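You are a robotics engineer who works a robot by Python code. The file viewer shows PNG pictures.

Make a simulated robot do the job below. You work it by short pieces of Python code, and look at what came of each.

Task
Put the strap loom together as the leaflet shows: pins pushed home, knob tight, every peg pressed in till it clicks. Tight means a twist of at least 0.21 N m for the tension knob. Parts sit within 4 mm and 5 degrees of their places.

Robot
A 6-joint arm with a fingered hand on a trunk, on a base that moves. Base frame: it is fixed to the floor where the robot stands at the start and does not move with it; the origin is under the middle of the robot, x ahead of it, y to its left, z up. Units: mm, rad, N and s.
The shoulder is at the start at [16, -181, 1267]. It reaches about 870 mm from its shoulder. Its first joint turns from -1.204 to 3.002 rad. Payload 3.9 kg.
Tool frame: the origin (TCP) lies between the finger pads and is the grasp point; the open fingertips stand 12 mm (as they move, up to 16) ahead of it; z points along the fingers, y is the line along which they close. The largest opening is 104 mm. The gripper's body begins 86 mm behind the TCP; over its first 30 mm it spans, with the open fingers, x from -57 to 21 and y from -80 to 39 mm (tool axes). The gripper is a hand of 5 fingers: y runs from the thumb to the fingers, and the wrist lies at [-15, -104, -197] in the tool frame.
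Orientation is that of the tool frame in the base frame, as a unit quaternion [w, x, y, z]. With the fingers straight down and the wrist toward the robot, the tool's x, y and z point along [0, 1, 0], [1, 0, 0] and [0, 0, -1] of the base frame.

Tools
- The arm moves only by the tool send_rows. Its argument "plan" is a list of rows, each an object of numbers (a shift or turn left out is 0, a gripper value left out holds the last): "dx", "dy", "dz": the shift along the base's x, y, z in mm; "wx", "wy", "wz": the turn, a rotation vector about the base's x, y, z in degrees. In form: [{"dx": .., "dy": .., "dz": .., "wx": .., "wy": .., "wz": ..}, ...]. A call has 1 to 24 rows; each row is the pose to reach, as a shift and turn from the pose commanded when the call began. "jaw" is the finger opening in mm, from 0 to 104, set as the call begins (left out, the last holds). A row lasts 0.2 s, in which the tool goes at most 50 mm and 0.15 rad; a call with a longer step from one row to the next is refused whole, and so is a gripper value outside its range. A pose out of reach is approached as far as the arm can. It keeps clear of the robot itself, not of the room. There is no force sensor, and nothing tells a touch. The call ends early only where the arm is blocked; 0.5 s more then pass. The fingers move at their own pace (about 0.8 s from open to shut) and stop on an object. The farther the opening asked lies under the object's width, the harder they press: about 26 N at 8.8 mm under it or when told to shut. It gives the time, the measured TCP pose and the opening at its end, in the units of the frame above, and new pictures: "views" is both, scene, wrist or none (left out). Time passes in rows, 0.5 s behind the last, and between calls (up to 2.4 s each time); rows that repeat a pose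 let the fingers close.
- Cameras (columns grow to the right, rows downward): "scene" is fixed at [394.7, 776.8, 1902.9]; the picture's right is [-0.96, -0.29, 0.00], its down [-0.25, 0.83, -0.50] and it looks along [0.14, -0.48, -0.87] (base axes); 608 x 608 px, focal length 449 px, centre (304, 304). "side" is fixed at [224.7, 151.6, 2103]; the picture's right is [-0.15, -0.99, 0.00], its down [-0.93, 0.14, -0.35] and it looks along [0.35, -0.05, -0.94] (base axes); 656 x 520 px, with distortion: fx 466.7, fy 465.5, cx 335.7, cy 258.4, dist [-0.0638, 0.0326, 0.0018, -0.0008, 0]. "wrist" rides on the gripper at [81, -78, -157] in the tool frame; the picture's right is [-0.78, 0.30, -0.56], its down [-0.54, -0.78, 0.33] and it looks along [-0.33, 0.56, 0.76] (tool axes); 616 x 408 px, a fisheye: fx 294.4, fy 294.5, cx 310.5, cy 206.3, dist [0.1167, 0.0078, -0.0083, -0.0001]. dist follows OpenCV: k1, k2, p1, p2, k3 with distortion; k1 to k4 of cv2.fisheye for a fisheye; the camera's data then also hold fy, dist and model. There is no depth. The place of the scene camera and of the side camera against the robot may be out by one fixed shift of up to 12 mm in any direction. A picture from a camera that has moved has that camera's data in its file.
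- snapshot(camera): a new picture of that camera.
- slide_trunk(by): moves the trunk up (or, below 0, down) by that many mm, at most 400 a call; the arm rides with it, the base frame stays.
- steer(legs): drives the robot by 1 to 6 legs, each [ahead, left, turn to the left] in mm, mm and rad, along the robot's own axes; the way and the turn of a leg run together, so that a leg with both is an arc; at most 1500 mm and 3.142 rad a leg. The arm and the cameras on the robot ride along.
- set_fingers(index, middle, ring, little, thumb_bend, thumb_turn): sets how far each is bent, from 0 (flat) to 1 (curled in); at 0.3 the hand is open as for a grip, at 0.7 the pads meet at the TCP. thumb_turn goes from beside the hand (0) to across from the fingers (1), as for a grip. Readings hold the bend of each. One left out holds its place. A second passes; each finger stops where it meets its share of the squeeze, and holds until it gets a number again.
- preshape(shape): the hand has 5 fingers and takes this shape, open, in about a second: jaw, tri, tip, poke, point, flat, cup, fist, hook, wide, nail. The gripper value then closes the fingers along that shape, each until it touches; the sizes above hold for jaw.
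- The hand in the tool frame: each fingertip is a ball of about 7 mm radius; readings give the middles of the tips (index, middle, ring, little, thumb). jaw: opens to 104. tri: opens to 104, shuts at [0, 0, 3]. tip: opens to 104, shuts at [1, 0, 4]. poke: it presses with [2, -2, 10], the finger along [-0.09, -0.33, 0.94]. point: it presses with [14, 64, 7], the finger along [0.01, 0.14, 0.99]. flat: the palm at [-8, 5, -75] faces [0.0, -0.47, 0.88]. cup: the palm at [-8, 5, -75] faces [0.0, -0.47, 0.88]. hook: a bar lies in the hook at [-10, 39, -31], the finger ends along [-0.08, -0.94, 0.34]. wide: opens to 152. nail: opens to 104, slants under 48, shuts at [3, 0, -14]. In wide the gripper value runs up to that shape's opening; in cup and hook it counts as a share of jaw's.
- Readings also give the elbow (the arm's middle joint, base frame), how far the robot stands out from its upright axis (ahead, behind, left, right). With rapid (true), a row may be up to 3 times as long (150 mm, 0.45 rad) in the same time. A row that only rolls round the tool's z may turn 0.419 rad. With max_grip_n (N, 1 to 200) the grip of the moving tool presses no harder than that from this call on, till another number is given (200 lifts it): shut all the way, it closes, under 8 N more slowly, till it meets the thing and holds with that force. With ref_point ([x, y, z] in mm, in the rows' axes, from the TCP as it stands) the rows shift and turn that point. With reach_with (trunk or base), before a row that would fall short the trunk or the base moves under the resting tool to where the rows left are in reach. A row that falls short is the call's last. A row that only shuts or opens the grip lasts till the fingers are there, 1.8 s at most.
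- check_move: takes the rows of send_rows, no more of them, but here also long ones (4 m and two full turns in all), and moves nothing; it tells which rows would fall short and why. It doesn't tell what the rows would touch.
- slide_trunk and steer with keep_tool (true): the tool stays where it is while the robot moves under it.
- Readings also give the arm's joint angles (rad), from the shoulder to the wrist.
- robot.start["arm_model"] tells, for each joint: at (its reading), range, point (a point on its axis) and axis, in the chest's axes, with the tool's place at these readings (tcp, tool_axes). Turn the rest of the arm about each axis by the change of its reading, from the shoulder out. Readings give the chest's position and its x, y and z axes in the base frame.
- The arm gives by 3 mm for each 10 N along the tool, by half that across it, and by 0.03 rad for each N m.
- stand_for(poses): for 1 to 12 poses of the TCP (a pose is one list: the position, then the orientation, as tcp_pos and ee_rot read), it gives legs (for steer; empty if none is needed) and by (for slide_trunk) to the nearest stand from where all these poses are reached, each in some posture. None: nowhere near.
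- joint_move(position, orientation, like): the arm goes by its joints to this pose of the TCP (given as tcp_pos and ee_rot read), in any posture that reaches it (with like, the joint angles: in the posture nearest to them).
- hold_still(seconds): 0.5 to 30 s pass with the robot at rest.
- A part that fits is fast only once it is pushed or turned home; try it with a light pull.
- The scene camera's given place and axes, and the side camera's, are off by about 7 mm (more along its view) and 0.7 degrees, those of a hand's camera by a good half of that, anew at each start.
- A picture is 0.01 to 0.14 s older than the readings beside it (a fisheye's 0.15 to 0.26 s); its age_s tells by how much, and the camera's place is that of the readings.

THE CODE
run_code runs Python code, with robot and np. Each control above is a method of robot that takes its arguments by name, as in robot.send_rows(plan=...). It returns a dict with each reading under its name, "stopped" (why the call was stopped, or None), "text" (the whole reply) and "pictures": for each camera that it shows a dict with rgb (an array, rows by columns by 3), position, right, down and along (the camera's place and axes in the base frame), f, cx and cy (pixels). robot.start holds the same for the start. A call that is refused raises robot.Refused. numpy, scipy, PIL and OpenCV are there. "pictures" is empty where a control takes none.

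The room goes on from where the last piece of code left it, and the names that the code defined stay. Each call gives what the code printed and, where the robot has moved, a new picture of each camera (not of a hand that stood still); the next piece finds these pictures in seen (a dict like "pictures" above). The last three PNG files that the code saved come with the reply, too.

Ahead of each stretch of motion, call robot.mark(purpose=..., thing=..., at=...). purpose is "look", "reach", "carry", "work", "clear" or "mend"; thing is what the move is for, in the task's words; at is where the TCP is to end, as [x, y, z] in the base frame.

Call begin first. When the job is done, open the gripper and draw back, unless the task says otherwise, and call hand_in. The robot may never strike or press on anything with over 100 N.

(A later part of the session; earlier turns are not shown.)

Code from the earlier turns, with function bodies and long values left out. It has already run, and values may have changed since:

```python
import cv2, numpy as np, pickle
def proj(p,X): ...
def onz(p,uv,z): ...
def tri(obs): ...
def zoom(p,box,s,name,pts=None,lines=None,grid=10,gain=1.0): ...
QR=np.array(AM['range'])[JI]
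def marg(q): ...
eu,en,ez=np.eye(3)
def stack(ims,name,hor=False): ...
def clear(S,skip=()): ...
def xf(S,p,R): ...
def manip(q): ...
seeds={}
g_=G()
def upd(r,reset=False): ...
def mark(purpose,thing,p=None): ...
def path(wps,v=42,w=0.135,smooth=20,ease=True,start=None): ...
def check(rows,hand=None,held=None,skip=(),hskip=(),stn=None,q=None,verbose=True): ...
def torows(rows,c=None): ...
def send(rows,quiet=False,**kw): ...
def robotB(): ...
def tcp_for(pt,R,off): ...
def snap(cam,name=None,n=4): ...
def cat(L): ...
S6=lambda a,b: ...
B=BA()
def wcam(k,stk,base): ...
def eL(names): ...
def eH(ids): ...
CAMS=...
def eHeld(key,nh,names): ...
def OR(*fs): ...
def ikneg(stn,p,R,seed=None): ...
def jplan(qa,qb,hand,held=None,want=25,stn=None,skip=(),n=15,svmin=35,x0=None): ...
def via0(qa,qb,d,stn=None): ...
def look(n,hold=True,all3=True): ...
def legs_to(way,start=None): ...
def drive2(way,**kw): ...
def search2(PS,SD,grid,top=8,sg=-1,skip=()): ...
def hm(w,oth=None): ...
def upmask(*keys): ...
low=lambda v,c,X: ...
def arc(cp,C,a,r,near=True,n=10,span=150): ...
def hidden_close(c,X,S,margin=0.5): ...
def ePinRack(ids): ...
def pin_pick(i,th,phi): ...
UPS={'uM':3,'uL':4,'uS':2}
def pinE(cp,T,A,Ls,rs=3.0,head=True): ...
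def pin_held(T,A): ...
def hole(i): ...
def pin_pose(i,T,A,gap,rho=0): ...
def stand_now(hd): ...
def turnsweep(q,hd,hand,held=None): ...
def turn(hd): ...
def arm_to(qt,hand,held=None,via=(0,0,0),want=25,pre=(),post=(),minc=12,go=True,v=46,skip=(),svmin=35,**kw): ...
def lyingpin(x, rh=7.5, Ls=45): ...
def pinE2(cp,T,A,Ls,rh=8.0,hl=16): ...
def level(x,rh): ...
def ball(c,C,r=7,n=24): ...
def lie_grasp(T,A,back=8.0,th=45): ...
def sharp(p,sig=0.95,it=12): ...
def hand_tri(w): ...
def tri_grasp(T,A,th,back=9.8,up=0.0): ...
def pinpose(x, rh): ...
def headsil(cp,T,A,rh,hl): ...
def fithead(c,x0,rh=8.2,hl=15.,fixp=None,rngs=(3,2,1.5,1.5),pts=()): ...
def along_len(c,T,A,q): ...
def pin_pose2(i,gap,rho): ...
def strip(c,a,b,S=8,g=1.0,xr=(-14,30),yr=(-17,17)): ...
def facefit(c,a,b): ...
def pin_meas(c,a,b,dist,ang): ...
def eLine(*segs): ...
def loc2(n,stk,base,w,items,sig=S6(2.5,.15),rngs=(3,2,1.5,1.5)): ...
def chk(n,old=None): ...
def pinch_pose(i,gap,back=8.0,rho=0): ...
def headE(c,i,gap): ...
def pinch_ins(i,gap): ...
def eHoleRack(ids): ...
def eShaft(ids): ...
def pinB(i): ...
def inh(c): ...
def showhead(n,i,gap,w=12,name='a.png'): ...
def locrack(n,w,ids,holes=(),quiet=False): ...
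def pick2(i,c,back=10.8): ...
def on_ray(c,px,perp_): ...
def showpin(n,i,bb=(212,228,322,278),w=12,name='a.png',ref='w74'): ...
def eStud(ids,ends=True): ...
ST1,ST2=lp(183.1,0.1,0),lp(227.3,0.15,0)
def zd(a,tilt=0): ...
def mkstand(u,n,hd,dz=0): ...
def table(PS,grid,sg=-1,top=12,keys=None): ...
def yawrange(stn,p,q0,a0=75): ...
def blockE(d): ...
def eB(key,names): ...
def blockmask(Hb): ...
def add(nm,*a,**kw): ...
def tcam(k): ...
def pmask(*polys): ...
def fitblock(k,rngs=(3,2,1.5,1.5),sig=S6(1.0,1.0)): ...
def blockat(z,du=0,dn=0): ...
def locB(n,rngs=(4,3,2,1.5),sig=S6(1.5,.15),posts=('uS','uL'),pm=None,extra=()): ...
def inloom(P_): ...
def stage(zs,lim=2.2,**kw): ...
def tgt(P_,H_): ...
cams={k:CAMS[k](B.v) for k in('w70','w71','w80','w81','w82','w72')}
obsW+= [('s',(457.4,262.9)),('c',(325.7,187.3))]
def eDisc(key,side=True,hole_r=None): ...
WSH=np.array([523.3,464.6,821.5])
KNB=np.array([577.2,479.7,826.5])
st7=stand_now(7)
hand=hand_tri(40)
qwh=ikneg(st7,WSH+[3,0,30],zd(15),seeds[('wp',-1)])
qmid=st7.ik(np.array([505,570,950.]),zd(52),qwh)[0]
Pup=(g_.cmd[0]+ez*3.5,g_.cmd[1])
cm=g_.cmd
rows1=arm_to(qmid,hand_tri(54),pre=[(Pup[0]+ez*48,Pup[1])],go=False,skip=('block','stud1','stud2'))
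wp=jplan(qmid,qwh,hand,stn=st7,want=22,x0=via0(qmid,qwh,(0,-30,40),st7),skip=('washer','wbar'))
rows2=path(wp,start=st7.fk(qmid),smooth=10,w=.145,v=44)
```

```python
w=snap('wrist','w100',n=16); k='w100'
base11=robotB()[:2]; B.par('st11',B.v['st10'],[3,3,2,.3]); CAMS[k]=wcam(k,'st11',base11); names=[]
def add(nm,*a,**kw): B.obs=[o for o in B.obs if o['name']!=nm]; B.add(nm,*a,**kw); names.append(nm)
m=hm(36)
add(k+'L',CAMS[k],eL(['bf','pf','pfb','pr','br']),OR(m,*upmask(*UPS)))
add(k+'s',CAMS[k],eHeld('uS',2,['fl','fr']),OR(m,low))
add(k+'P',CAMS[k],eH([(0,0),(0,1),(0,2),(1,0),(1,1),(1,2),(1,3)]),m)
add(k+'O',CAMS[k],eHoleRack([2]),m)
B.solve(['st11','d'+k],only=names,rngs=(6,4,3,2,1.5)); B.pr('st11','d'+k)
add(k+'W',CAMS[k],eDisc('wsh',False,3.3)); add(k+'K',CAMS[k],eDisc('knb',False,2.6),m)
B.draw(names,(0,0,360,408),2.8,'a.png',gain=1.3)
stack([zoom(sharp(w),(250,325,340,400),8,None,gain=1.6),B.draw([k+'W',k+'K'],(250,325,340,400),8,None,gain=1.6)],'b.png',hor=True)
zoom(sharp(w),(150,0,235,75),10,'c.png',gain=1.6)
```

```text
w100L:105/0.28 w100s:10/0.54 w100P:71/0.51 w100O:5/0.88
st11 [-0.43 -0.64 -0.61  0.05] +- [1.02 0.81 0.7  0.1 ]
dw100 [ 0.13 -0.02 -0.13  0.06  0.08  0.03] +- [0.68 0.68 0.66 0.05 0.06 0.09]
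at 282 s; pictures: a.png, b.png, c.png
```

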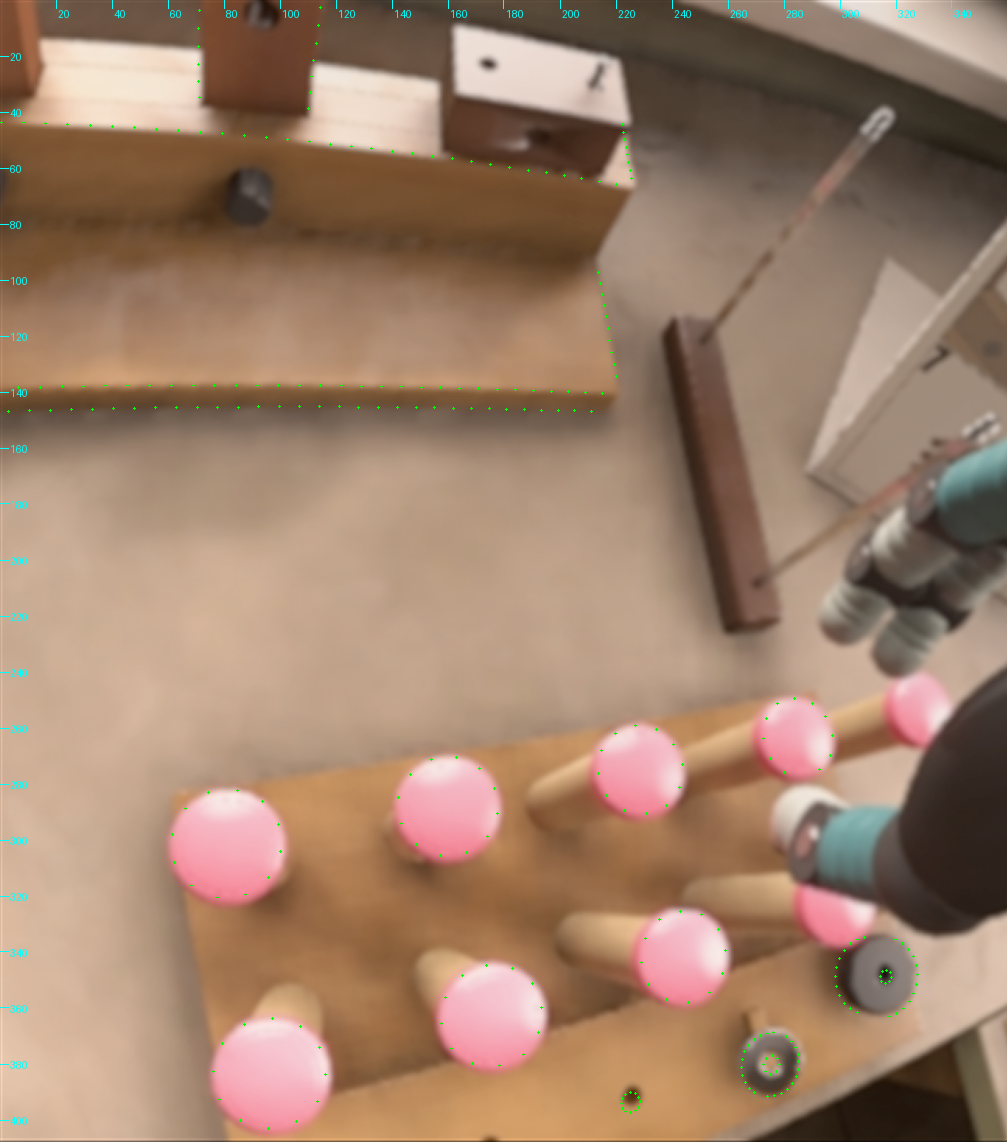

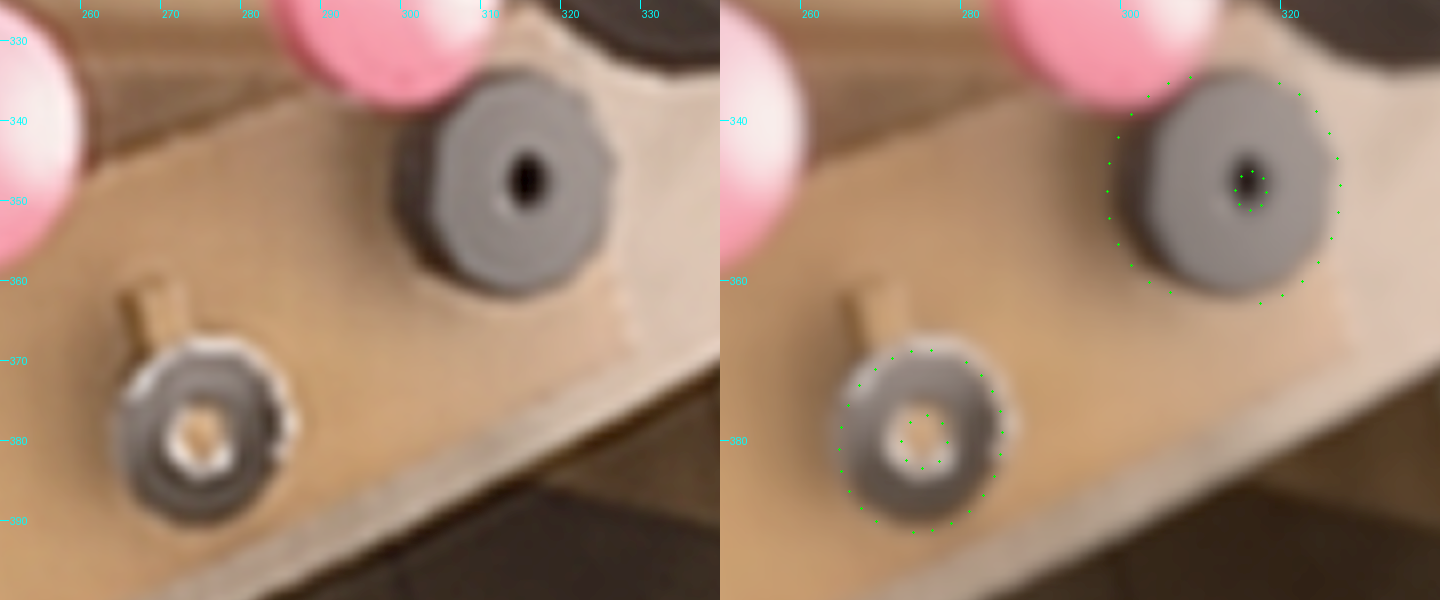

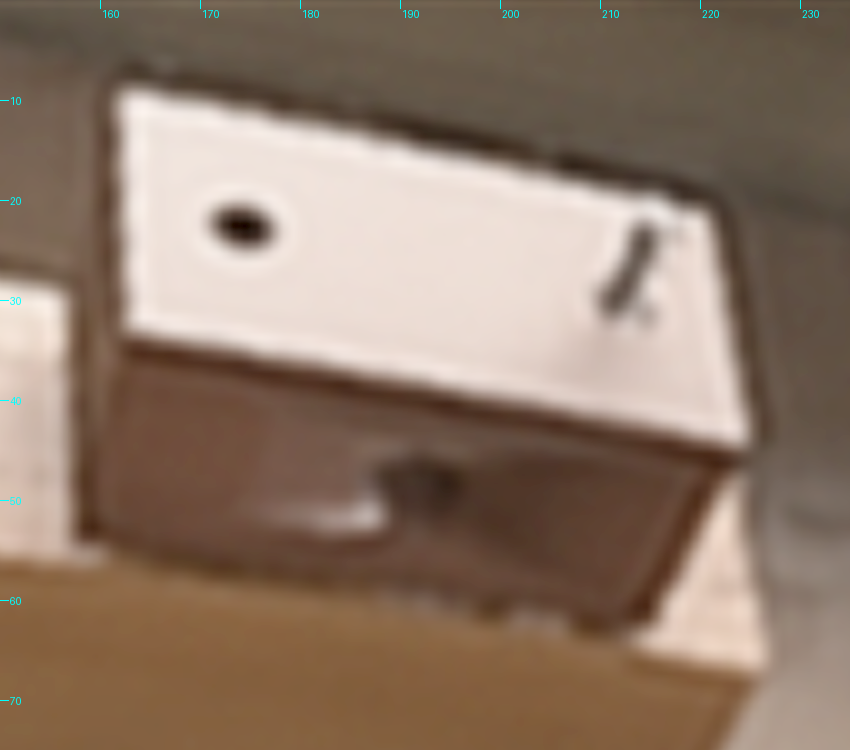

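```python
now=CAMS['w100'](B.v)['tcpc']; off=now[0]-g_.cmd[0]; print(off)
WSH=np.array([523.2,465.0,821.5]); GW=np.array([0.3,-1.1,3.4]); Rw=zd(14)
Ph=(tcp_for(WSH+[0,0,15],Rw,GW)-off,Rw); hand=hand_tri(36)
qwh=g_.stn.ik(Ph[0]+ez*18,Ph[1],qwh)[0]
rows=arm_to(qwh,hand,via=(0,-30,40),want=22,post=[Ph],go=False,skip=('washer','wbar'),v=42); print(np.array([p for p,R in rows]).round(0))
```

```text
[-1.08 -0.57 -0.6 ]
rows=7 ikerr=0.0 marg=0.20 sv=-87..-72 dq=0.13 arm=(80.4, 'pgh00', 6) hand=(10.0, 'knob', 90, 6) held=(1000000000.0,) qend=[-0.11 -0.02  2.02 -0.67 -1.75  1.28]
[[521. 557. 942.]
 [544. 530. 936.]
 [563. 504. 932.]
 [570. 481. 921.]
 [555. 468. 891.]
 [529. 466. 860.]
 [525. 466. 841.]]
at 282 s; pictures: none, as the robot has not moved
```

```python
for wps in ([(np.array([518,495,936.]),zd(36,6)),(np.array([523,464,912.]),zd(22,4)),(Ph[0]+ez*25,Rw),Ph],[(np.array([518,495,936.]),zd(36,-6)),(np.array([523,464,912.]),zd(22,-4)),(Ph[0]+ez*25,Rw),Ph]):
    rows=path(wps,smooth=14,v=40); c_=check(rows,hand); print(np.array([p for p,R in rows]).round(0).tolist(), [clear(xf(hand,*r))[:2] for r in rows])
```

```text
rows=7 ikerr=0.0 marg=0.21 sv=-87..-71 dq=0.16 arm=(80.4, 'pgh00', 6) hand=(10.0, 'knob', 90, 6) held=(1000000000.0,) qend=[-0.11 -0.02  2.02 -0.67 -1.75  1.28]
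[[510.0, 553.0, 945.0], [515.0, 519.0, 940.0], [519.0, 490.0, 932.0], [521.0, 474.0, 920.0], [524.0, 465.0, 897.0], [525.0, 465.0, 859.0], [525.0, 466.0, 841.0]] [(33.8, 'pgh13'), (29.8, 'pgh03'), (23.3, 'pgh03'), (23.9, 'pgh03'), (30.8, 'pgh04'), (25.1, 'knob'), (10.0, 'knob')]
rows=7 ikerr=0.0 marg=0.02 sv=-87..-58 dq=0.14 arm=(80.4, 'pgh00', 6) hand=(10.0, 'knob', 90, 6) held=(1000000000.0,) qend=[-0.11 -0.02  2.02 -0.67 -1.75  1.28]
[[510.0, 553.0, 945.0], [515.0, 519.0, 940.0], [519.0, 491.0, 932.0], [521.0, 474.0, 920.0], [524.0, 465.0, 897.0], [525.0, 465.0, 859.0], [525.0, 466.0, 841.0]] [(32.4, 'pgh13'), (26.2, 'pgh03'), (18.6, 'pgh03'), (21.9, 'pgh03'), (28.5, 'pgh04'), (25.0, 'knob'), (10.0, 'knob')]
at 282 s; pictures: none, as the robot has not moved
```

```python
rows=path([(np.array([518,495,936.]),zd(36,6)),(np.array([523,464,912.]),zd(22,4)),(Ph[0]+ez*25,Rw),Ph],smooth=14,v=40)
mark('reach','washer',Ph[0]-ez*15); send(rows,jaw=34); w=look(101); print(g_.r['fingertips'])
```

```text
!! time: 283.2
tcp_pos: [679.6, -256.7, 937.7]
ee_rot: [0.033, 0.847, 0.53, 0.019]
opening: 34.4
shape: tri
bend: [0.57, 0.57, 0.95, 0.96, 0.56, 1.0]
fingertips: [[8.2, 23.9, 4.0], [-8.8, 24.2, 4.0], [-25.0, -6.4, -56.0], [-35.8, -8.2, -61.6], [0.3, -25.1, 2.8]]
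joint angles: [0.035, -0.026, 0.0, 2.22, -0.632, -1.745, 0.726]
elbow: [335.3, -294.8, 940.2]
out of reach, approached as far as the arm can: row 3 (row 3: the arm would meet the robot's body; short by 25.0 mm and 0.105 rad)
joints allow a turn about the tool's z of: [0.175, -1.047]
trunk travel left (down, up): [-373.0, 84.0]
robot x, y, heading: [199.2, -173.8, 0.556]
stands out: [403.0, 308.0, 286.0, 382.0]
chest position: [183.3, -187.0, 1268.8]
chest axes: [[0.8512, 0.5245, -0.0205], [-0.5246, 0.8514, 0.0023], [0.0187, 0.0088, 0.9998]]
t=283.2 tcp=[514.4 513.  937.7] err=[-11.   47.4  97.2] [ 1.84 -4.   25.67]deg open=34.4 q=[ 0.04 -0.03  2.22 -0.63 -1.74  0.73] stop=None
Traceback (most recent call last):
  File "code232", line 2, in <module>
    mark('reach','washer',Ph[0]-ez*15); send(rows,jaw=34); w=look(101); print(g_.r['fingertips'])
                                        ~~~~^^^^^^^^^^^^^
RuntimeError: stopped or short
at 283 s; pictures: scene, wrist, side
```

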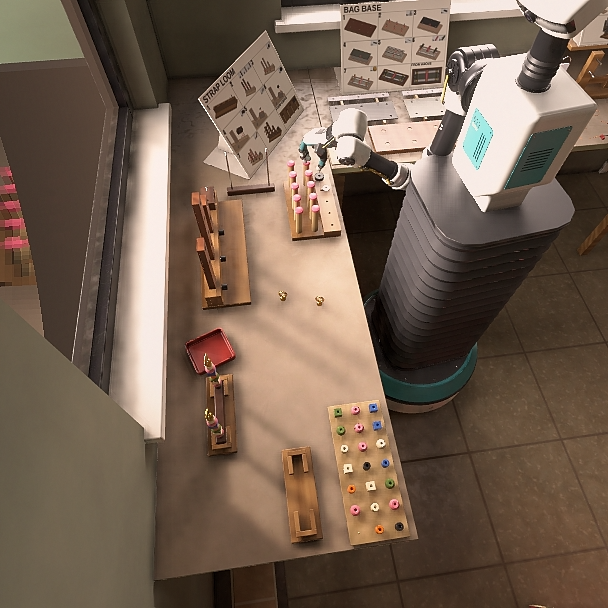

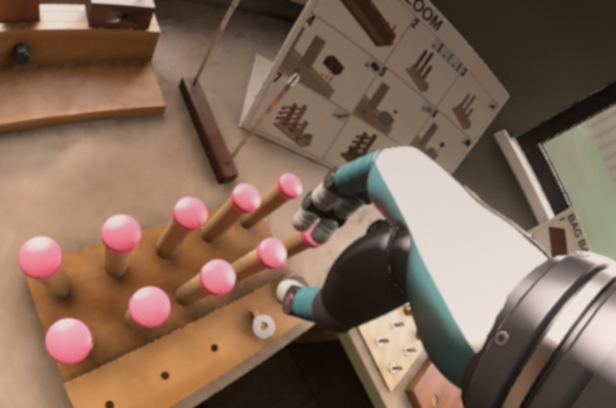

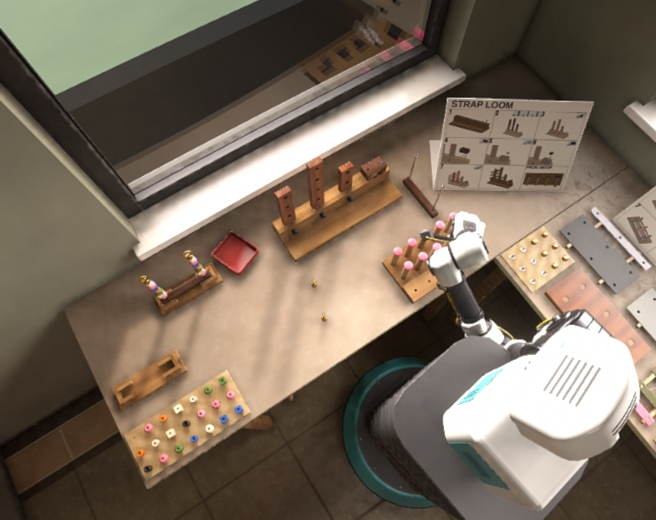

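```python
upd(g_.r,True)
def cm(rows): return robot.check_move(plan=torows(rows))['text']
print(cm([Ph]))
def okq(q):
    dlt=g_.cmd[0]-g_.stn.fk(g_.q)[0]; p,R=g_.stn.fk(q); return cm([(p+dlt,R)])
for q1 in(0.2,0.05,-0.1,-0.25,-0.4):
    s=''
    for q2 in(-0.2,-0.1,-0.03,0.04,0.1,0.2):
        t=okq(np.array([q1,q2,2.05,-0.63,-1.6,1.0])); s+=' ok  ' if t.startswith('every') else (' body' if 'body' in t else ' ??? ')
    print(q1,s)
```

```text
would fall short: row 1 (row 1: the arm would meet the robot's body; short by 107.0 mm and 0.454 rad; the last pose is in reach with the trunk moved by -250.0 mm; with reach_with the robot looks for a place from which the rows are in reach)
fingertips at the last pose, as now bent (base frame): [[664.0, -301.0, 838.0], [650.0, -312.0, 838.0], [618.0, -297.0, 898.0], [609.0, -303.0, 904.0], [627.0, -268.0, 839.0]]
0.2  body body ok   ok   ok   ok  
0.05  body body ok   ok   ok   ok  
-0.1  body body body body ok   ok  
-0.25  body body body body body ok  
-0.4  body body body body body body
at 283 s; pictures: scene, wrist, side
```

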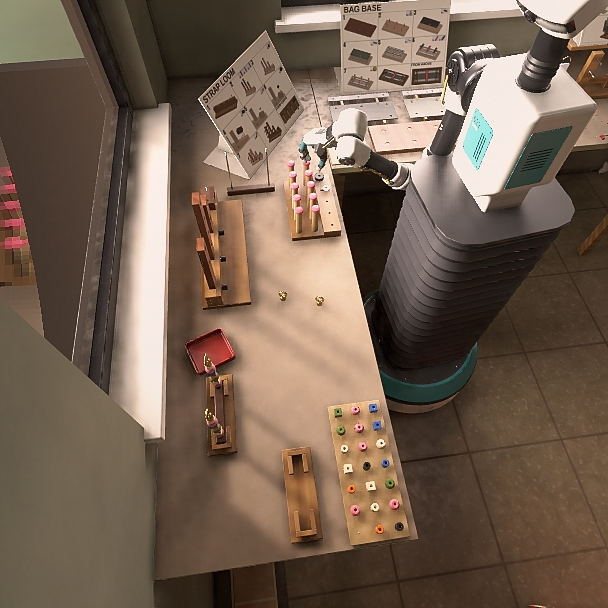

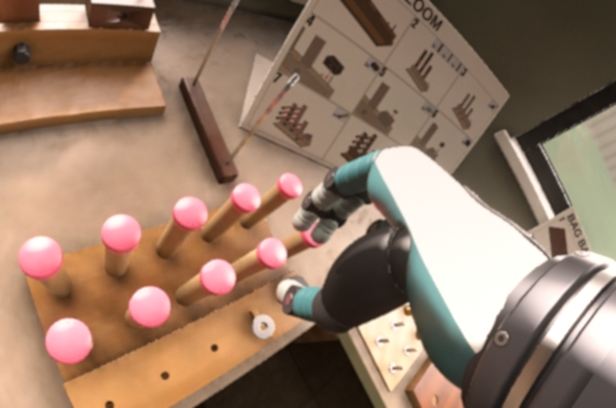

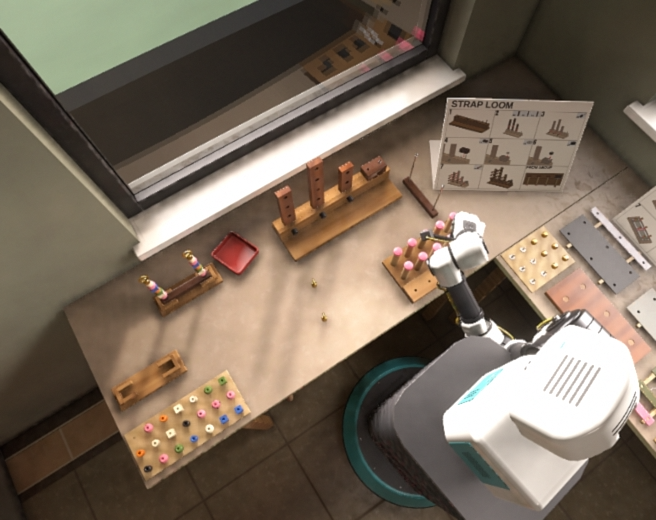

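```python
Q1s=[-0.6,-0.4,-0.25,-0.1,0.05,0.2,0.35,0.5,0.7,0.9,1.1]; lim=[]
for q1 in Q1s:
    lo,hi=-0.4,0.6
    for it in range(6):
        mid=(lo+hi)/2; t=okq(np.array([q1,mid,2.05 if q1<0.4 else 1.5,-0.63,-1.6,1.0]))
        if t.startswith('every'): hi=mid
        else: lo=mid
    lim.append(hi)
print(np.array(lim))
```

```text
[ 0.33  0.22  0.16  0.07 -0.03 -0.09 -0.17 -0.13 -0.2  -0.24 -0.29]
at 283 s; pictures: scene, wrist, side
```

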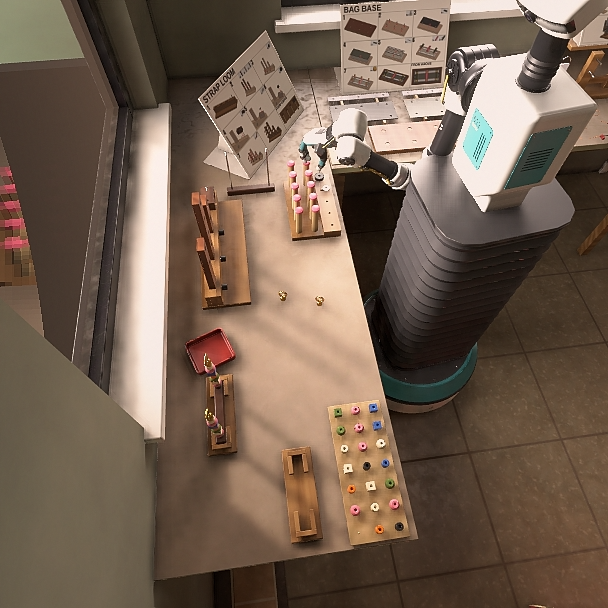

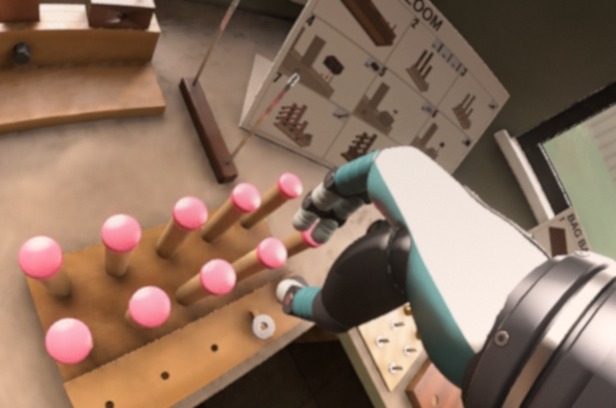

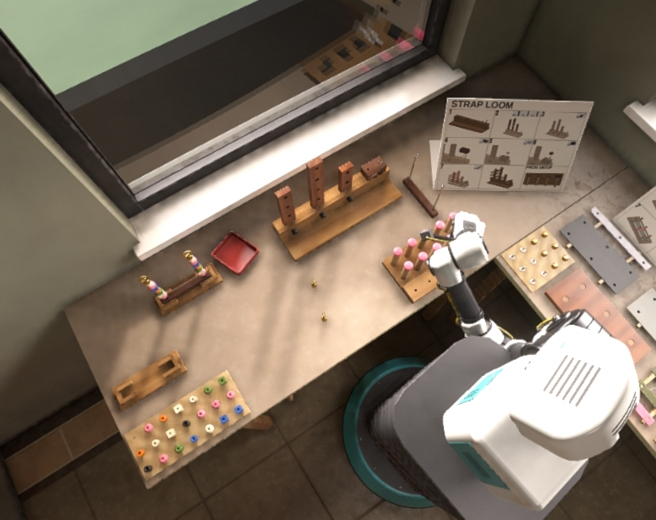

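```python
LIM=[0.33,0.22,0.16,0.07,-0.03,-0.09,-0.11,-0.13,-0.2,-0.24,-0.29]
def bodym(q): return q[1]-np.interp(q[0],Q1s,LIM)
def marg(q): return min(np.minimum(q-QR[:,0],QR[:,1]-q).min(),2.0*bodym(q))
PR={'w0':(WSH+[0,0,3.5],zd(14)),'w1':(WSH+[0,0,45],zd(14)),'w2':(np.array([523,464,912.]),zd(22,4)),'w3':(np.array([518,495,936.]),zd(36,6)),'k0':(KNB+[0,0,-2],zd(20)),'k1':(KNB+[-5,-5,90],zd(30,4))}
PLm={'l0':(ST2+[0,0,42],zd(72)),'l1':(ST2+[0,0,80],zd(72))}
SD={k:qwh for k in PR}; SD.update({k:seeds[('k2',-1)] for k in PLm})
grid=[(u,n,h,dz) for u in(100,140,180,210,240) for n in(90,122) for h in(0,4,8,12,16,20) for dz in(-60,0,50)]
print('both'); o=search2({**PR,**PLm},SD,grid,top=10); print('rack'); o=search2(PR,SD,grid,top=8)
```

```text
both
0.49 (180, 122, 12, 50) [0.66 0.83 0.77 0.86 1.47 0.49 0.91 1.22] [-0.59  0.87  2.24 -0.02 -1.6   1.79] -25
0.36 (180, 122, 8, 0) [0.66 0.42 0.36 0.64 1.21 0.37 1.04 1.24] [-0.18  0.29  2.28 -0.44 -1.9   1.23] -54
0.32 (180, 122, 8, 50) [0.32 0.59 0.56 1.01 1.66 0.91 0.45 0.95] [-0.23  0.2   1.89 -0.45 -1.59  1.5 ] -90
0.32 (240, 90, 20, 50) [0.32 0.54 0.48 0.81 1.32 0.7  0.92 1.21] [-0.28  0.22  1.93 -0.43 -1.72  1.69] -85
0.3 (180, 122, 4, 0) [0.3  0.59 0.57 0.82 1.26 0.77 0.68 0.98] [-0.14  0.14  1.99 -0.5  -1.7   1.33] -85
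0.29 (210, 122, 16, 50) [0.29 0.6  0.59 0.75 1.41 0.49 1.3  1.5 ] [-0.35  0.24  1.98 -0.41 -1.67  1.66] -82
0.26 (210, 90, 12, 0) [0.67 0.3  0.26 0.55 1.04 0.56 0.57 0.9 ] [-0.11  0.23  2.22 -0.51 -1.93  1.22] -61
0.23 (210, 90, 16, 50) [0.63 0.68 0.61 0.95 1.49 0.71 0.23 0.85] [ 1.02  0.33  0.3  -0.07 -0.71  0.41] -12
0.22 (210, 122, 12, 0) [0.22 0.29 0.25 0.52 1.04 0.34 1.39 1.53] [-0.25  0.19  2.08 -0.47 -1.79  1.48] -75
0.15 (240, 90, 16, 0) [0.31 0.17 0.15 0.43 0.87 0.35 1.06 1.25] [-0.14  0.18  2.25 -0.58 -1.96  1.24] -62
rack
1.28 (100, 90, 0, 50) [1.75 1.33 1.28 1.5  1.94 1.34] [-0.05  0.36  1.94 -0.32 -1.62  1.2 ] -79
1.08 (140, 90, 4, 50) [1.24 1.13 1.08 1.41 1.85 1.2 ] [-0.1   0.31  2.01 -0.39 -1.68  1.24] -76
1.06 (100, 122, 0, 50) [1.5  1.29 1.24 1.28 1.82 1.06] [-0.26  0.71  2.02 -0.01 -1.47  1.35] -53
1.0 (100, 90, 4, 50) [1.65 1.23 1.17 1.23 1.79 1.  ] [-0.27  0.79  1.98  0.04 -1.46  1.44] -50
0.99 (140, 90, 0, 50) [0.99 1.2  1.17 1.51 1.97 1.48] [-0.01  0.16  1.69 -0.47 -1.5   1.34] -100
0.93 (140, 122, 4, 50) [0.94 1.1  1.05 1.19 1.72 0.93] [-0.34  0.69  2.12 -0.07 -1.55  1.44] -47
0.84 (140, 90, 8, 50) [1.44 1.02 0.95 1.17 1.69 0.84] [-0.36  0.79  2.07  0.01 -1.54  1.56] -42
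0.77 (100, 90, 0, 0) [1.25 0.83 0.77 1.1  1.68 0.97] [ 0.01  0.41  2.05 -0.26 -1.78  1.16] -65
at 283 s; pictures: none, as the robot has not moved
```

```python
for u in(130,150,170):
    o=search2(PR,SD,[(u,120,h,2) for h in(0,2,4,6,8)],top=2)
    o=search2(PLm,SD,[(u,120,h,2) for h in(4,8,12,16,20)],top=5)
```

```text
0.68 (130, 120, 0, 2) [1.17 0.74 0.68 0.97 1.53 0.84] [-0.07  0.31  2.16 -0.38 -1.8   1.12] -63
0.6 (130, 120, 2, 2) [1.11 0.67 0.6  0.92 1.46 0.61] [-0.12  0.38  2.19 -0.32 -1.83  1.2 ] -56
1.26 (130, 120, 20, 2) [1.26 1.33] [ 0.67  0.61  0.93  0.26 -1.05  0.36] -63
1.14 (130, 120, 16, 2) [1.14 1.28] [ 0.78  0.51  0.82  0.18 -1.02  0.3 ] -57
0.93 (130, 120, 12, 2) [0.93 1.14] [ 0.9   0.41  0.68  0.11 -0.97  0.25] -47
0.57 (130, 120, 8, 2) [0.57 0.9 ] [ 1.02  0.32  0.48  0.04 -0.88  0.22] -29
0.71 (150, 120, 0, 2) [0.71 0.75 0.71 0.96 1.45 0.97] [-0.04  0.2   2.16 -0.48 -1.8   1.05] -69
0.61 (150, 120, 2, 2) [0.89 0.66 0.61 0.89 1.42 0.79] [-0.09  0.26  2.19 -0.43 -1.82  1.12] -63
1.36 (150, 120, 20, 2) [1.36 1.42] [ 0.66  0.58  0.98  0.22 -1.08  0.4 ] -68
1.26 (150, 120, 16, 2) [1.26 1.38] [ 0.77  0.47  0.87  0.15 -1.05  0.34] -63
1.07 (150, 120, 12, 2) [1.07 1.25] [ 0.87  0.38  0.74  0.08 -1.    0.29] -54
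0.77 (150, 120, 8, 2) [0.77 1.04] [ 0.98  0.29  0.58  0.01 -0.92  0.26] -39
0.03 (150, 120, 4, 2) [0.03 0.71] [ 1.18  0.21  0.19 -0.07 -0.73  0.25] -2
0.56 (170, 120, 4, 2) [0.56 0.6  0.56 0.82 1.31 0.77] [-0.1   0.21  2.21 -0.49 -1.84  1.11] -64
0.46 (170, 120, 6, 2) [0.74 0.51 0.46 0.74 1.29 0.56] [-0.15  0.28  2.24 -0.44 -1.87  1.19] -58
1.45 (170, 120, 20, 2) [1.45 1.51] [ 0.65  0.54  1.01  0.18 -1.1   0.43] -73
1.36 (170, 120, 16, 2) [1.36 1.47] [ 0.75  0.44  0.91  0.11 -1.07  0.37] -68
1.18 (170, 120, 12, 2) [1.18 1.35] [ 0.85  0.35  0.79  0.04 -1.02  0.33] -59
0.92 (170, 120, 8, 2) [0.92 1.15] [ 0.95  0.26  0.64 -0.02 -0.96  0.3 ] -46
0.47 (170, 120, 4, 2) [0.47 0.86] [ 1.08  0.18  0.41 -0.08 -0.85  0.29] -24
at 283 s; pictures: none, as the robot has not moved
```

```python
print(legs_to([(168,119,5.5)])[0])
mark('reach','washer',Ph[0]-ez*15)
drive2([(168,119,5.5)],keep_tool=True)
w=look(101); w=snap('wrist','w101',n=12); k='w101'
base12=robotB()[:2]; B.par('st12',B.v['st11'],[3,3,2,.3]); CAMS[k]=wcam(k,'st12',base12); names=[]; m=hm(34)
add(k+'L',CAMS[k],eL(['bf','pf','pfb','pr','br']),OR(m,*upmask(*UPS)))
add(k+'P',CAMS[k],eH([(0,0),(0,1),(0,2),(0,3),(1,0),(1,1),(1,2),(1,3),(1,4)]),m)
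add(k+'O',CAMS[k],eHoleRack([0,1,2]),m); add(k+'W',CAMS[k],eDisc('wsh',False,3.3))
B.solve(['st12','d'+k],only=names,rngs=(6,4,3,2,1.5)); B.pr('st12','d'+k)
now=CAMS[k](B.v)['tcpc']; off=now[0]-g_.cmd[0]; print(off)
Ph=(tcp_for(WSH+[0,0,15],Rw,GW)-off,Rw)
rows=path([(np.array([520,482,932.]),zd(30,8)),(np.array([524,464,908.]),zd(20,5)),(Ph[0]+ez*25,Rw),Ph],smooth=14,v=38); c_=check(rows,hand); print([clear(xf(hand,*r))[:2] for r in rows]); print(cm(rows))
print(cm([(Ph[0]-ez*15,Rw)]))
```

```text
[[17.5, 71.0, -0.0344]]
t=285.5 tcp=[515.6 510.9 939.5] err=[0. 0. 0.] [0. 0. 0.]deg open=34.4 q=[-0.06  0.36  2.26 -0.26 -1.79  0.96] stop=None
robot [167.6 124.9   5.5]
w101L:74/0.34 w101P:92/0.36 w101O:23/0.90 w101W:32/0.55
st12 [-2.79  0.31 -0.41 -0.11] +- [0.94 0.88 0.69 0.1 ]
dw101 [-0.13  0.05  0.02 -0.1   0.11 -0.04] +- [0.68 0.68 0.66 0.04 0.07 0.09]
[-2.55 -0.46  0.82]
rows=6 ikerr=0.0 marg=0.17 sv=-75..-53 dq=0.13 arm=(83.4, 'pgh00', 5) hand=(8.0, 'knob', 90, 5) held=(1000000000.0,) qend=[-0.18  0.26  2.04 -0.4  -1.75  1.39]
[(27.1, 'pgh03'), (25.9, 'pgh03'), (27.4, 'pgh03'), (28.3, 'pgh04'), (21.0, 'knob'), (8.0, 'knob')]
every row is in reach
fingertips at the last pose, as now bent (base frame): [[663.0, -301.0, 835.0], [650.0, -311.0, 835.0], [618.0, -297.0, 895.0], [609.0, -303.0, 901.0], [626.0, -267.0, 836.0]]
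every row is in reach
fingertips at the last pose, as now bent (base frame): [[663.0, -301.0, 820.0], [650.0, -311.0, 820.0], [618.0, -297.0, 880.0], [609.0, -303.0, 886.0], [626.0, -267.0, 821.0]]
at 286 s; pictures: scene, wrist, side
```

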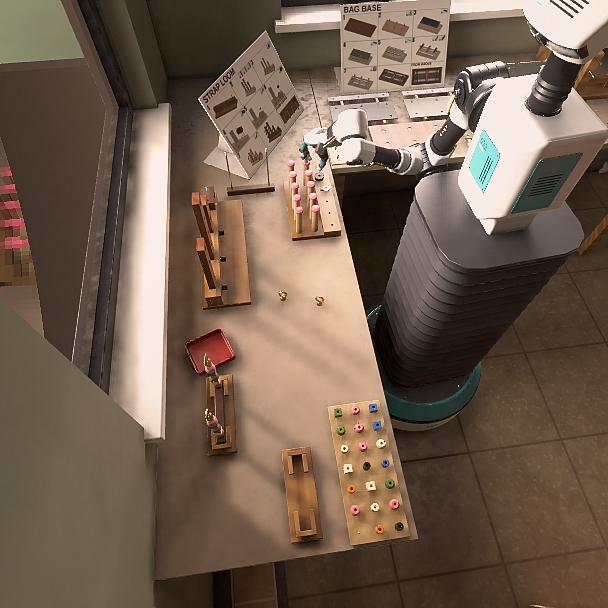

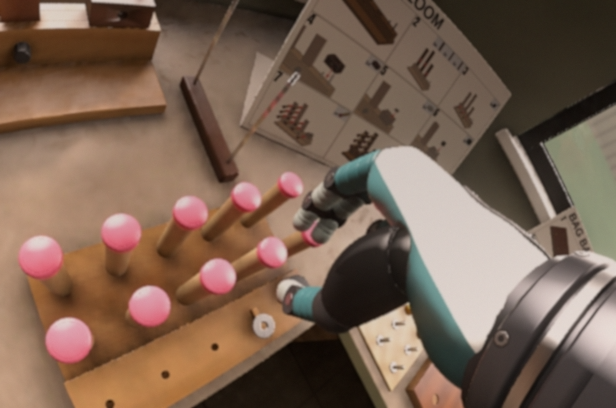

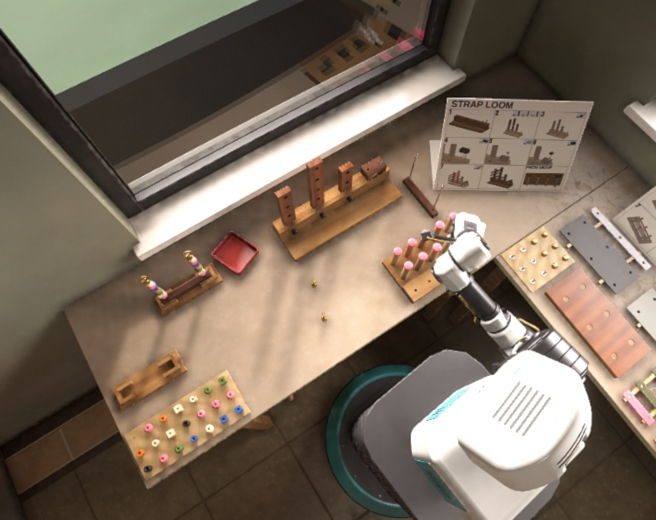

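```python
def go(rows,**kw):
    t=cm(rows[:24])
    if not t.startswith('every'): print(t[:300]); raise RuntimeError('not in reach')
    return send(rows,**kw)
send(rows); w=look(102); w=snap('wrist','w102',n=12); k='w102'; CAMS[k]=wcam(k,'st12',base12); B.sg['d'+k]=S6(1.2,.15); names=[]
add(k+'P',CAMS[k],eH([(0,0),(0,1),(0,2),(0,3),(1,0),(1,1),(1,2),(1,3)]),m); add(k+'O',CAMS[k],eHoleRack([0,1,2]),m); add(k+'W',CAMS[k],eDisc('wsh',False,3.3),m)
B.solve(['d'+k],only=names,rngs=(4,3,2,1.5)); now=CAMS[k](B.v)['tcpc']; print(now[0]-g_.cmd[0],g_.r['fingertips'])
stack([zoom(sharp(w),(240,195,350,320),6,None,gain=1.4),B.draw([k+'W'],(240,195,350,320),6,None,gain=1.4)],'b.png',hor=True)
```

```text
t=288.1 tcp=[526.6 465.7 839.4] err=[-0.3  0.3  0.3] [-0.22  0.13  0.04]deg open=34.4 q=[-0.17  0.25  2.04 -0.41 -1.76  1.37] stop=None
w102P:49/0.49 w102O:24/0.79 w102W:26/0.71
[-2.78 -0.41  1.14] [[8.2, 23.9, 4.0], [-8.8, 24.2, 4.0], [-25.0, -6.4, -56.0], [-35.8, -8.2, -61.6], [0.3, -25.1, 2.8]]
at 289 s; pictures: scene, wrist, side, b.png
```

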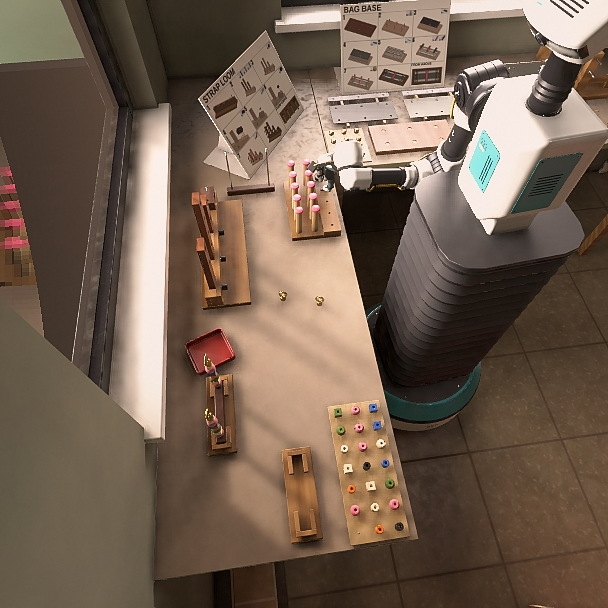

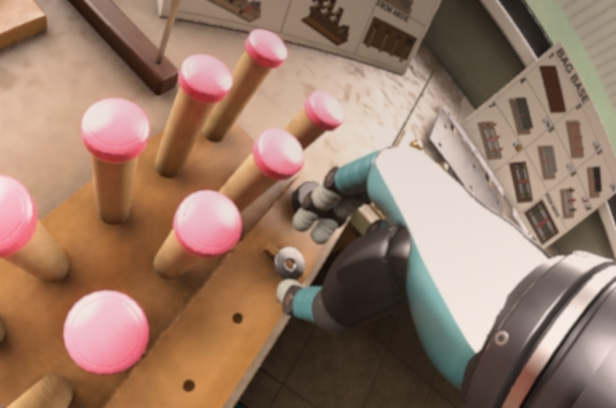

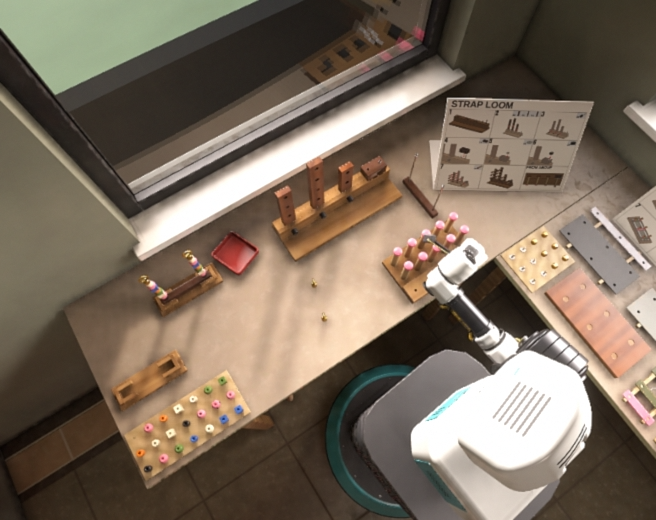

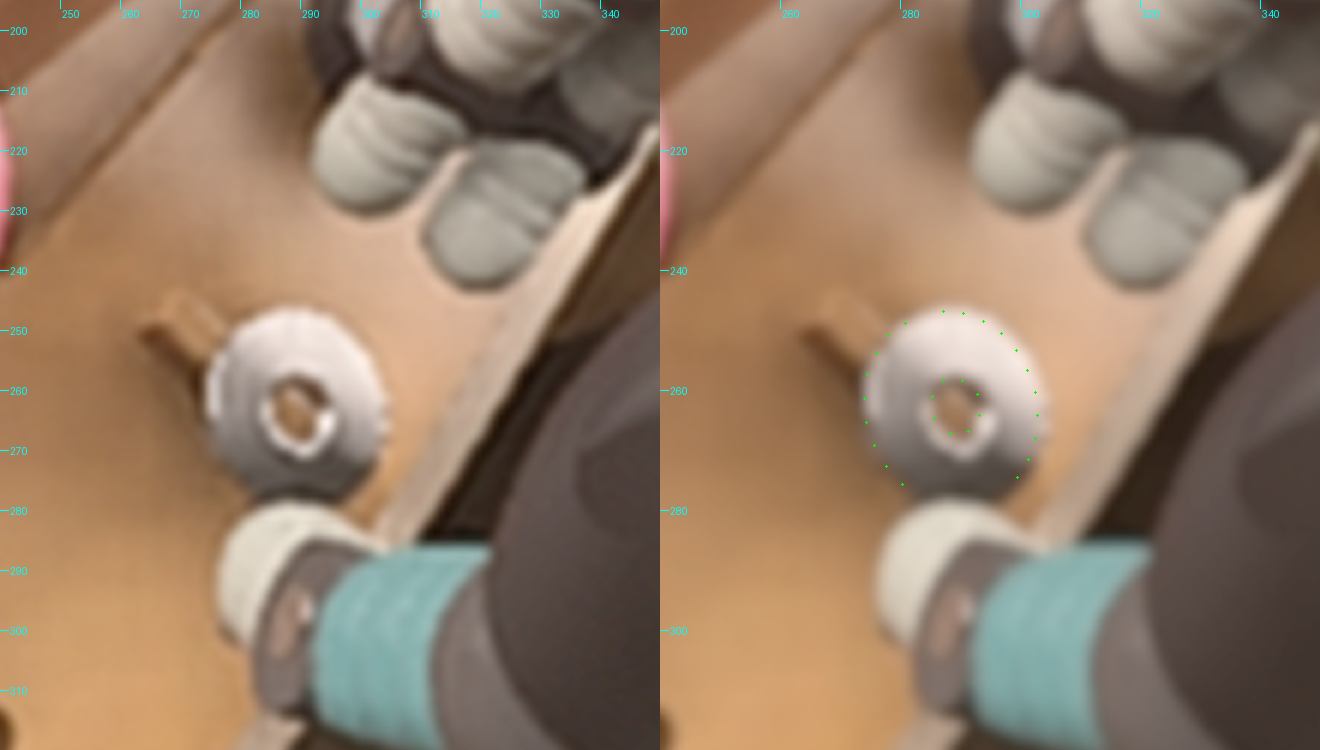

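```python
c=CAMS['w102'](B.v); c1=CAMS['w101'](B.v); c0=CAMS['w100'](B.v)
B.v['wsh'][3]=12.2; B.m['wsh'][3]=12.2; B.v['wsh'][4]=2.0; B.m['wsh'][4]=2.0; B.sg['wsh'][3:]=[.4,.3]
def eW(v,c):
    d=v['wsh']; T=d[:3]; cp=c['position']; return cat([arc(cp,T-ez*0.3,ez,d[3],False,14,170),arc(cp,T-ez*(d[4]-0.3),ez,d[3],True,14,170)])
nm=[]
for k in('w70','w71','w80','w81','w82','w72','w100','w101','w102'):
    B.obs=[o for o in B.obs if o['name']!=k+'W']; B.add(k+'W',CAMS[k],eW,hm(34) if k=='w102' else None); nm.append(k+'W')
B.v['wsh'][:3]=[523.6,464.6,822.2]; B.m['wsh'][:3]=B.v['wsh'][:3]
B.solve(['wsh'],only=nm+['sbW','cbW'],rngs=(1.2,1.0,1.0)); B.pr('wsh')
print(tri([(cams[k],u) for k,u in obsW]+[(c,(289.5,263.6)),(c0,(275.0,379.5))]))
stack([B.draw(['w102W'],(265,235,315,290),9,None,gain=1.2),B.draw(['w80W'],(205,270,255,325),9,None,gain=1.5),B.draw(['w81W'],(250,290,300,345),9,None,gain=1.5)],'a.png',hor=True)
for z in(821.5,822.5): X=onz(c,(289.6,263.3),z); print(z,X,now[1].T@(X-now[0]))
print(onz(c,[(237.2,317.8),(188.5,385.3)],812.4),B.v['pin2'],B.v['pin1'])
```

```text
sbW:16/0.56 cbW:24/0.13 w70W:20/0.37 w71W:23/0.37 w80W:23/0.34 w81W:20/0.44 w82W:19/0.52 w72W:21/0.33 w100W:13/0.34 w101W:28/0.46 w102W:21/0.26
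wsh [523.2  464.31 822.89  11.59   1.74] +- [0.13 0.11 0.11 0.1  0.16]
(array([523.46, 464.38, 821.53]), [array([0.6, 0.1]), array([-0.2, -0.6]), array([0.7, 0.6]), array([-0.7, -0.3]), array([-0.1,  0.1]), array([-0. ,  0.2]), array([-0.1, -1. ]), array([0.7, 0.7])])
821.5 [523.19 463.94 821.5 ] [-0.72 -0.96 18.73]
822.5 [522.66 464.28 822.5 ] [-0.27 -1.4  17.73]
[[472.98 468.4  812.4 ]
 [423.2  467.7  812.4 ]] [472.75 467.51] [423.07 467.23]
at 289 s; pictures: a.png
```

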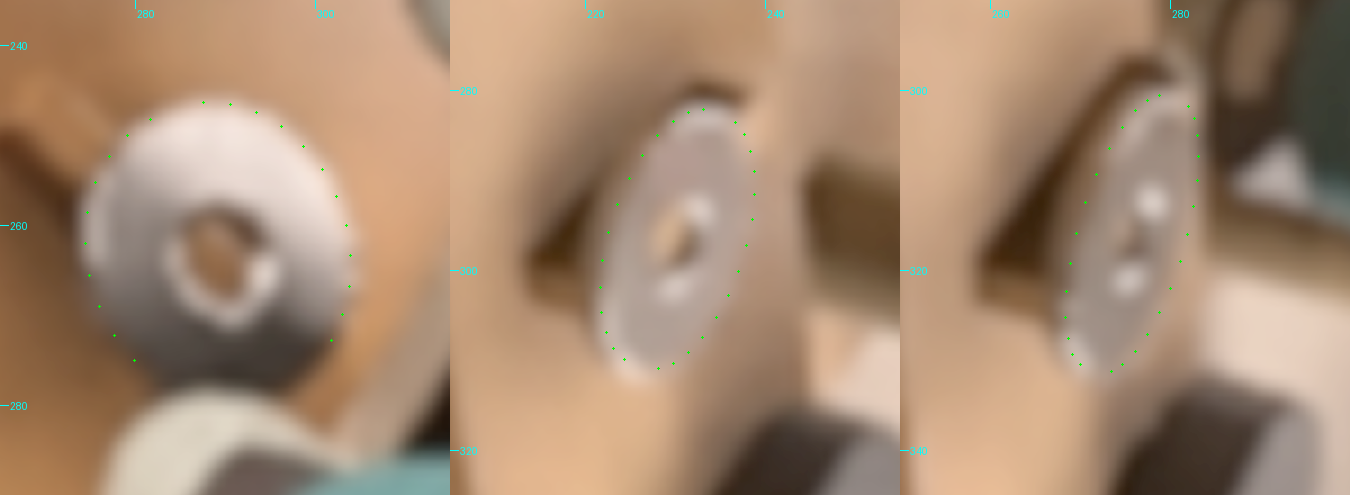

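```python
Pc=g_.cmd; go([(Pc[0]-ez*d,Pc[1]) for d in(7,12.5,15.2)],jaw=28)
w=look(103); w=snap('wrist','w103',n=12); k='w103'; CAMS[k]=wcam(k,'st12',base12); B.sg['d'+k]=S6(1.2,.15); names=[]; m=hm(28)
add(k+'P',CAMS[k],eH([(0,0),(0,1),(0,2),(0,3),(1,0),(1,1),(1,2),(1,3)]),m); add(k+'O',CAMS[k],eHoleRack([0,1,2]),m)
B.solve(['d'+k],only=names,rngs=(4,3,2,1.5)); now=CAMS[k](B.v)['tcpc']; print(now[0]-g_.cmd[0],g_.r['fingertips'])
c=CAMS[k](B.v); print('washer in tool',now[1].T@(np.array([522.9,464.2,822.5])-now[0]),proj(c,[522.9,464.2,822.5]))
zoom(sharp(w),(250,200,350,310),8,'b.png',gain=1.4)
```

```text
t=289.7 tcp=[526.7 466.2 823.3] err=[-0.2  0.8 -0.6] [-0.1   0.12  0.04]deg open=26.9 q=[-0.18  0.24  2.   -0.42 -1.71  1.39] stop=None
w103P:49/0.49 w103O:24/0.53
[-2.9  -0.14  0.55] [[8.4, 21.7, 4.7], [-8.9, 20.9, 4.3], [-24.8, -6.9, -55.3], [-35.8, -8.2, -61.6], [-0.3, -22.0, 3.2]]
washer in tool [-0.78 -1.31  1.94] [[302.43 259.3 ]]
at 290 s; pictures: scene, wrist, side, b.png
```

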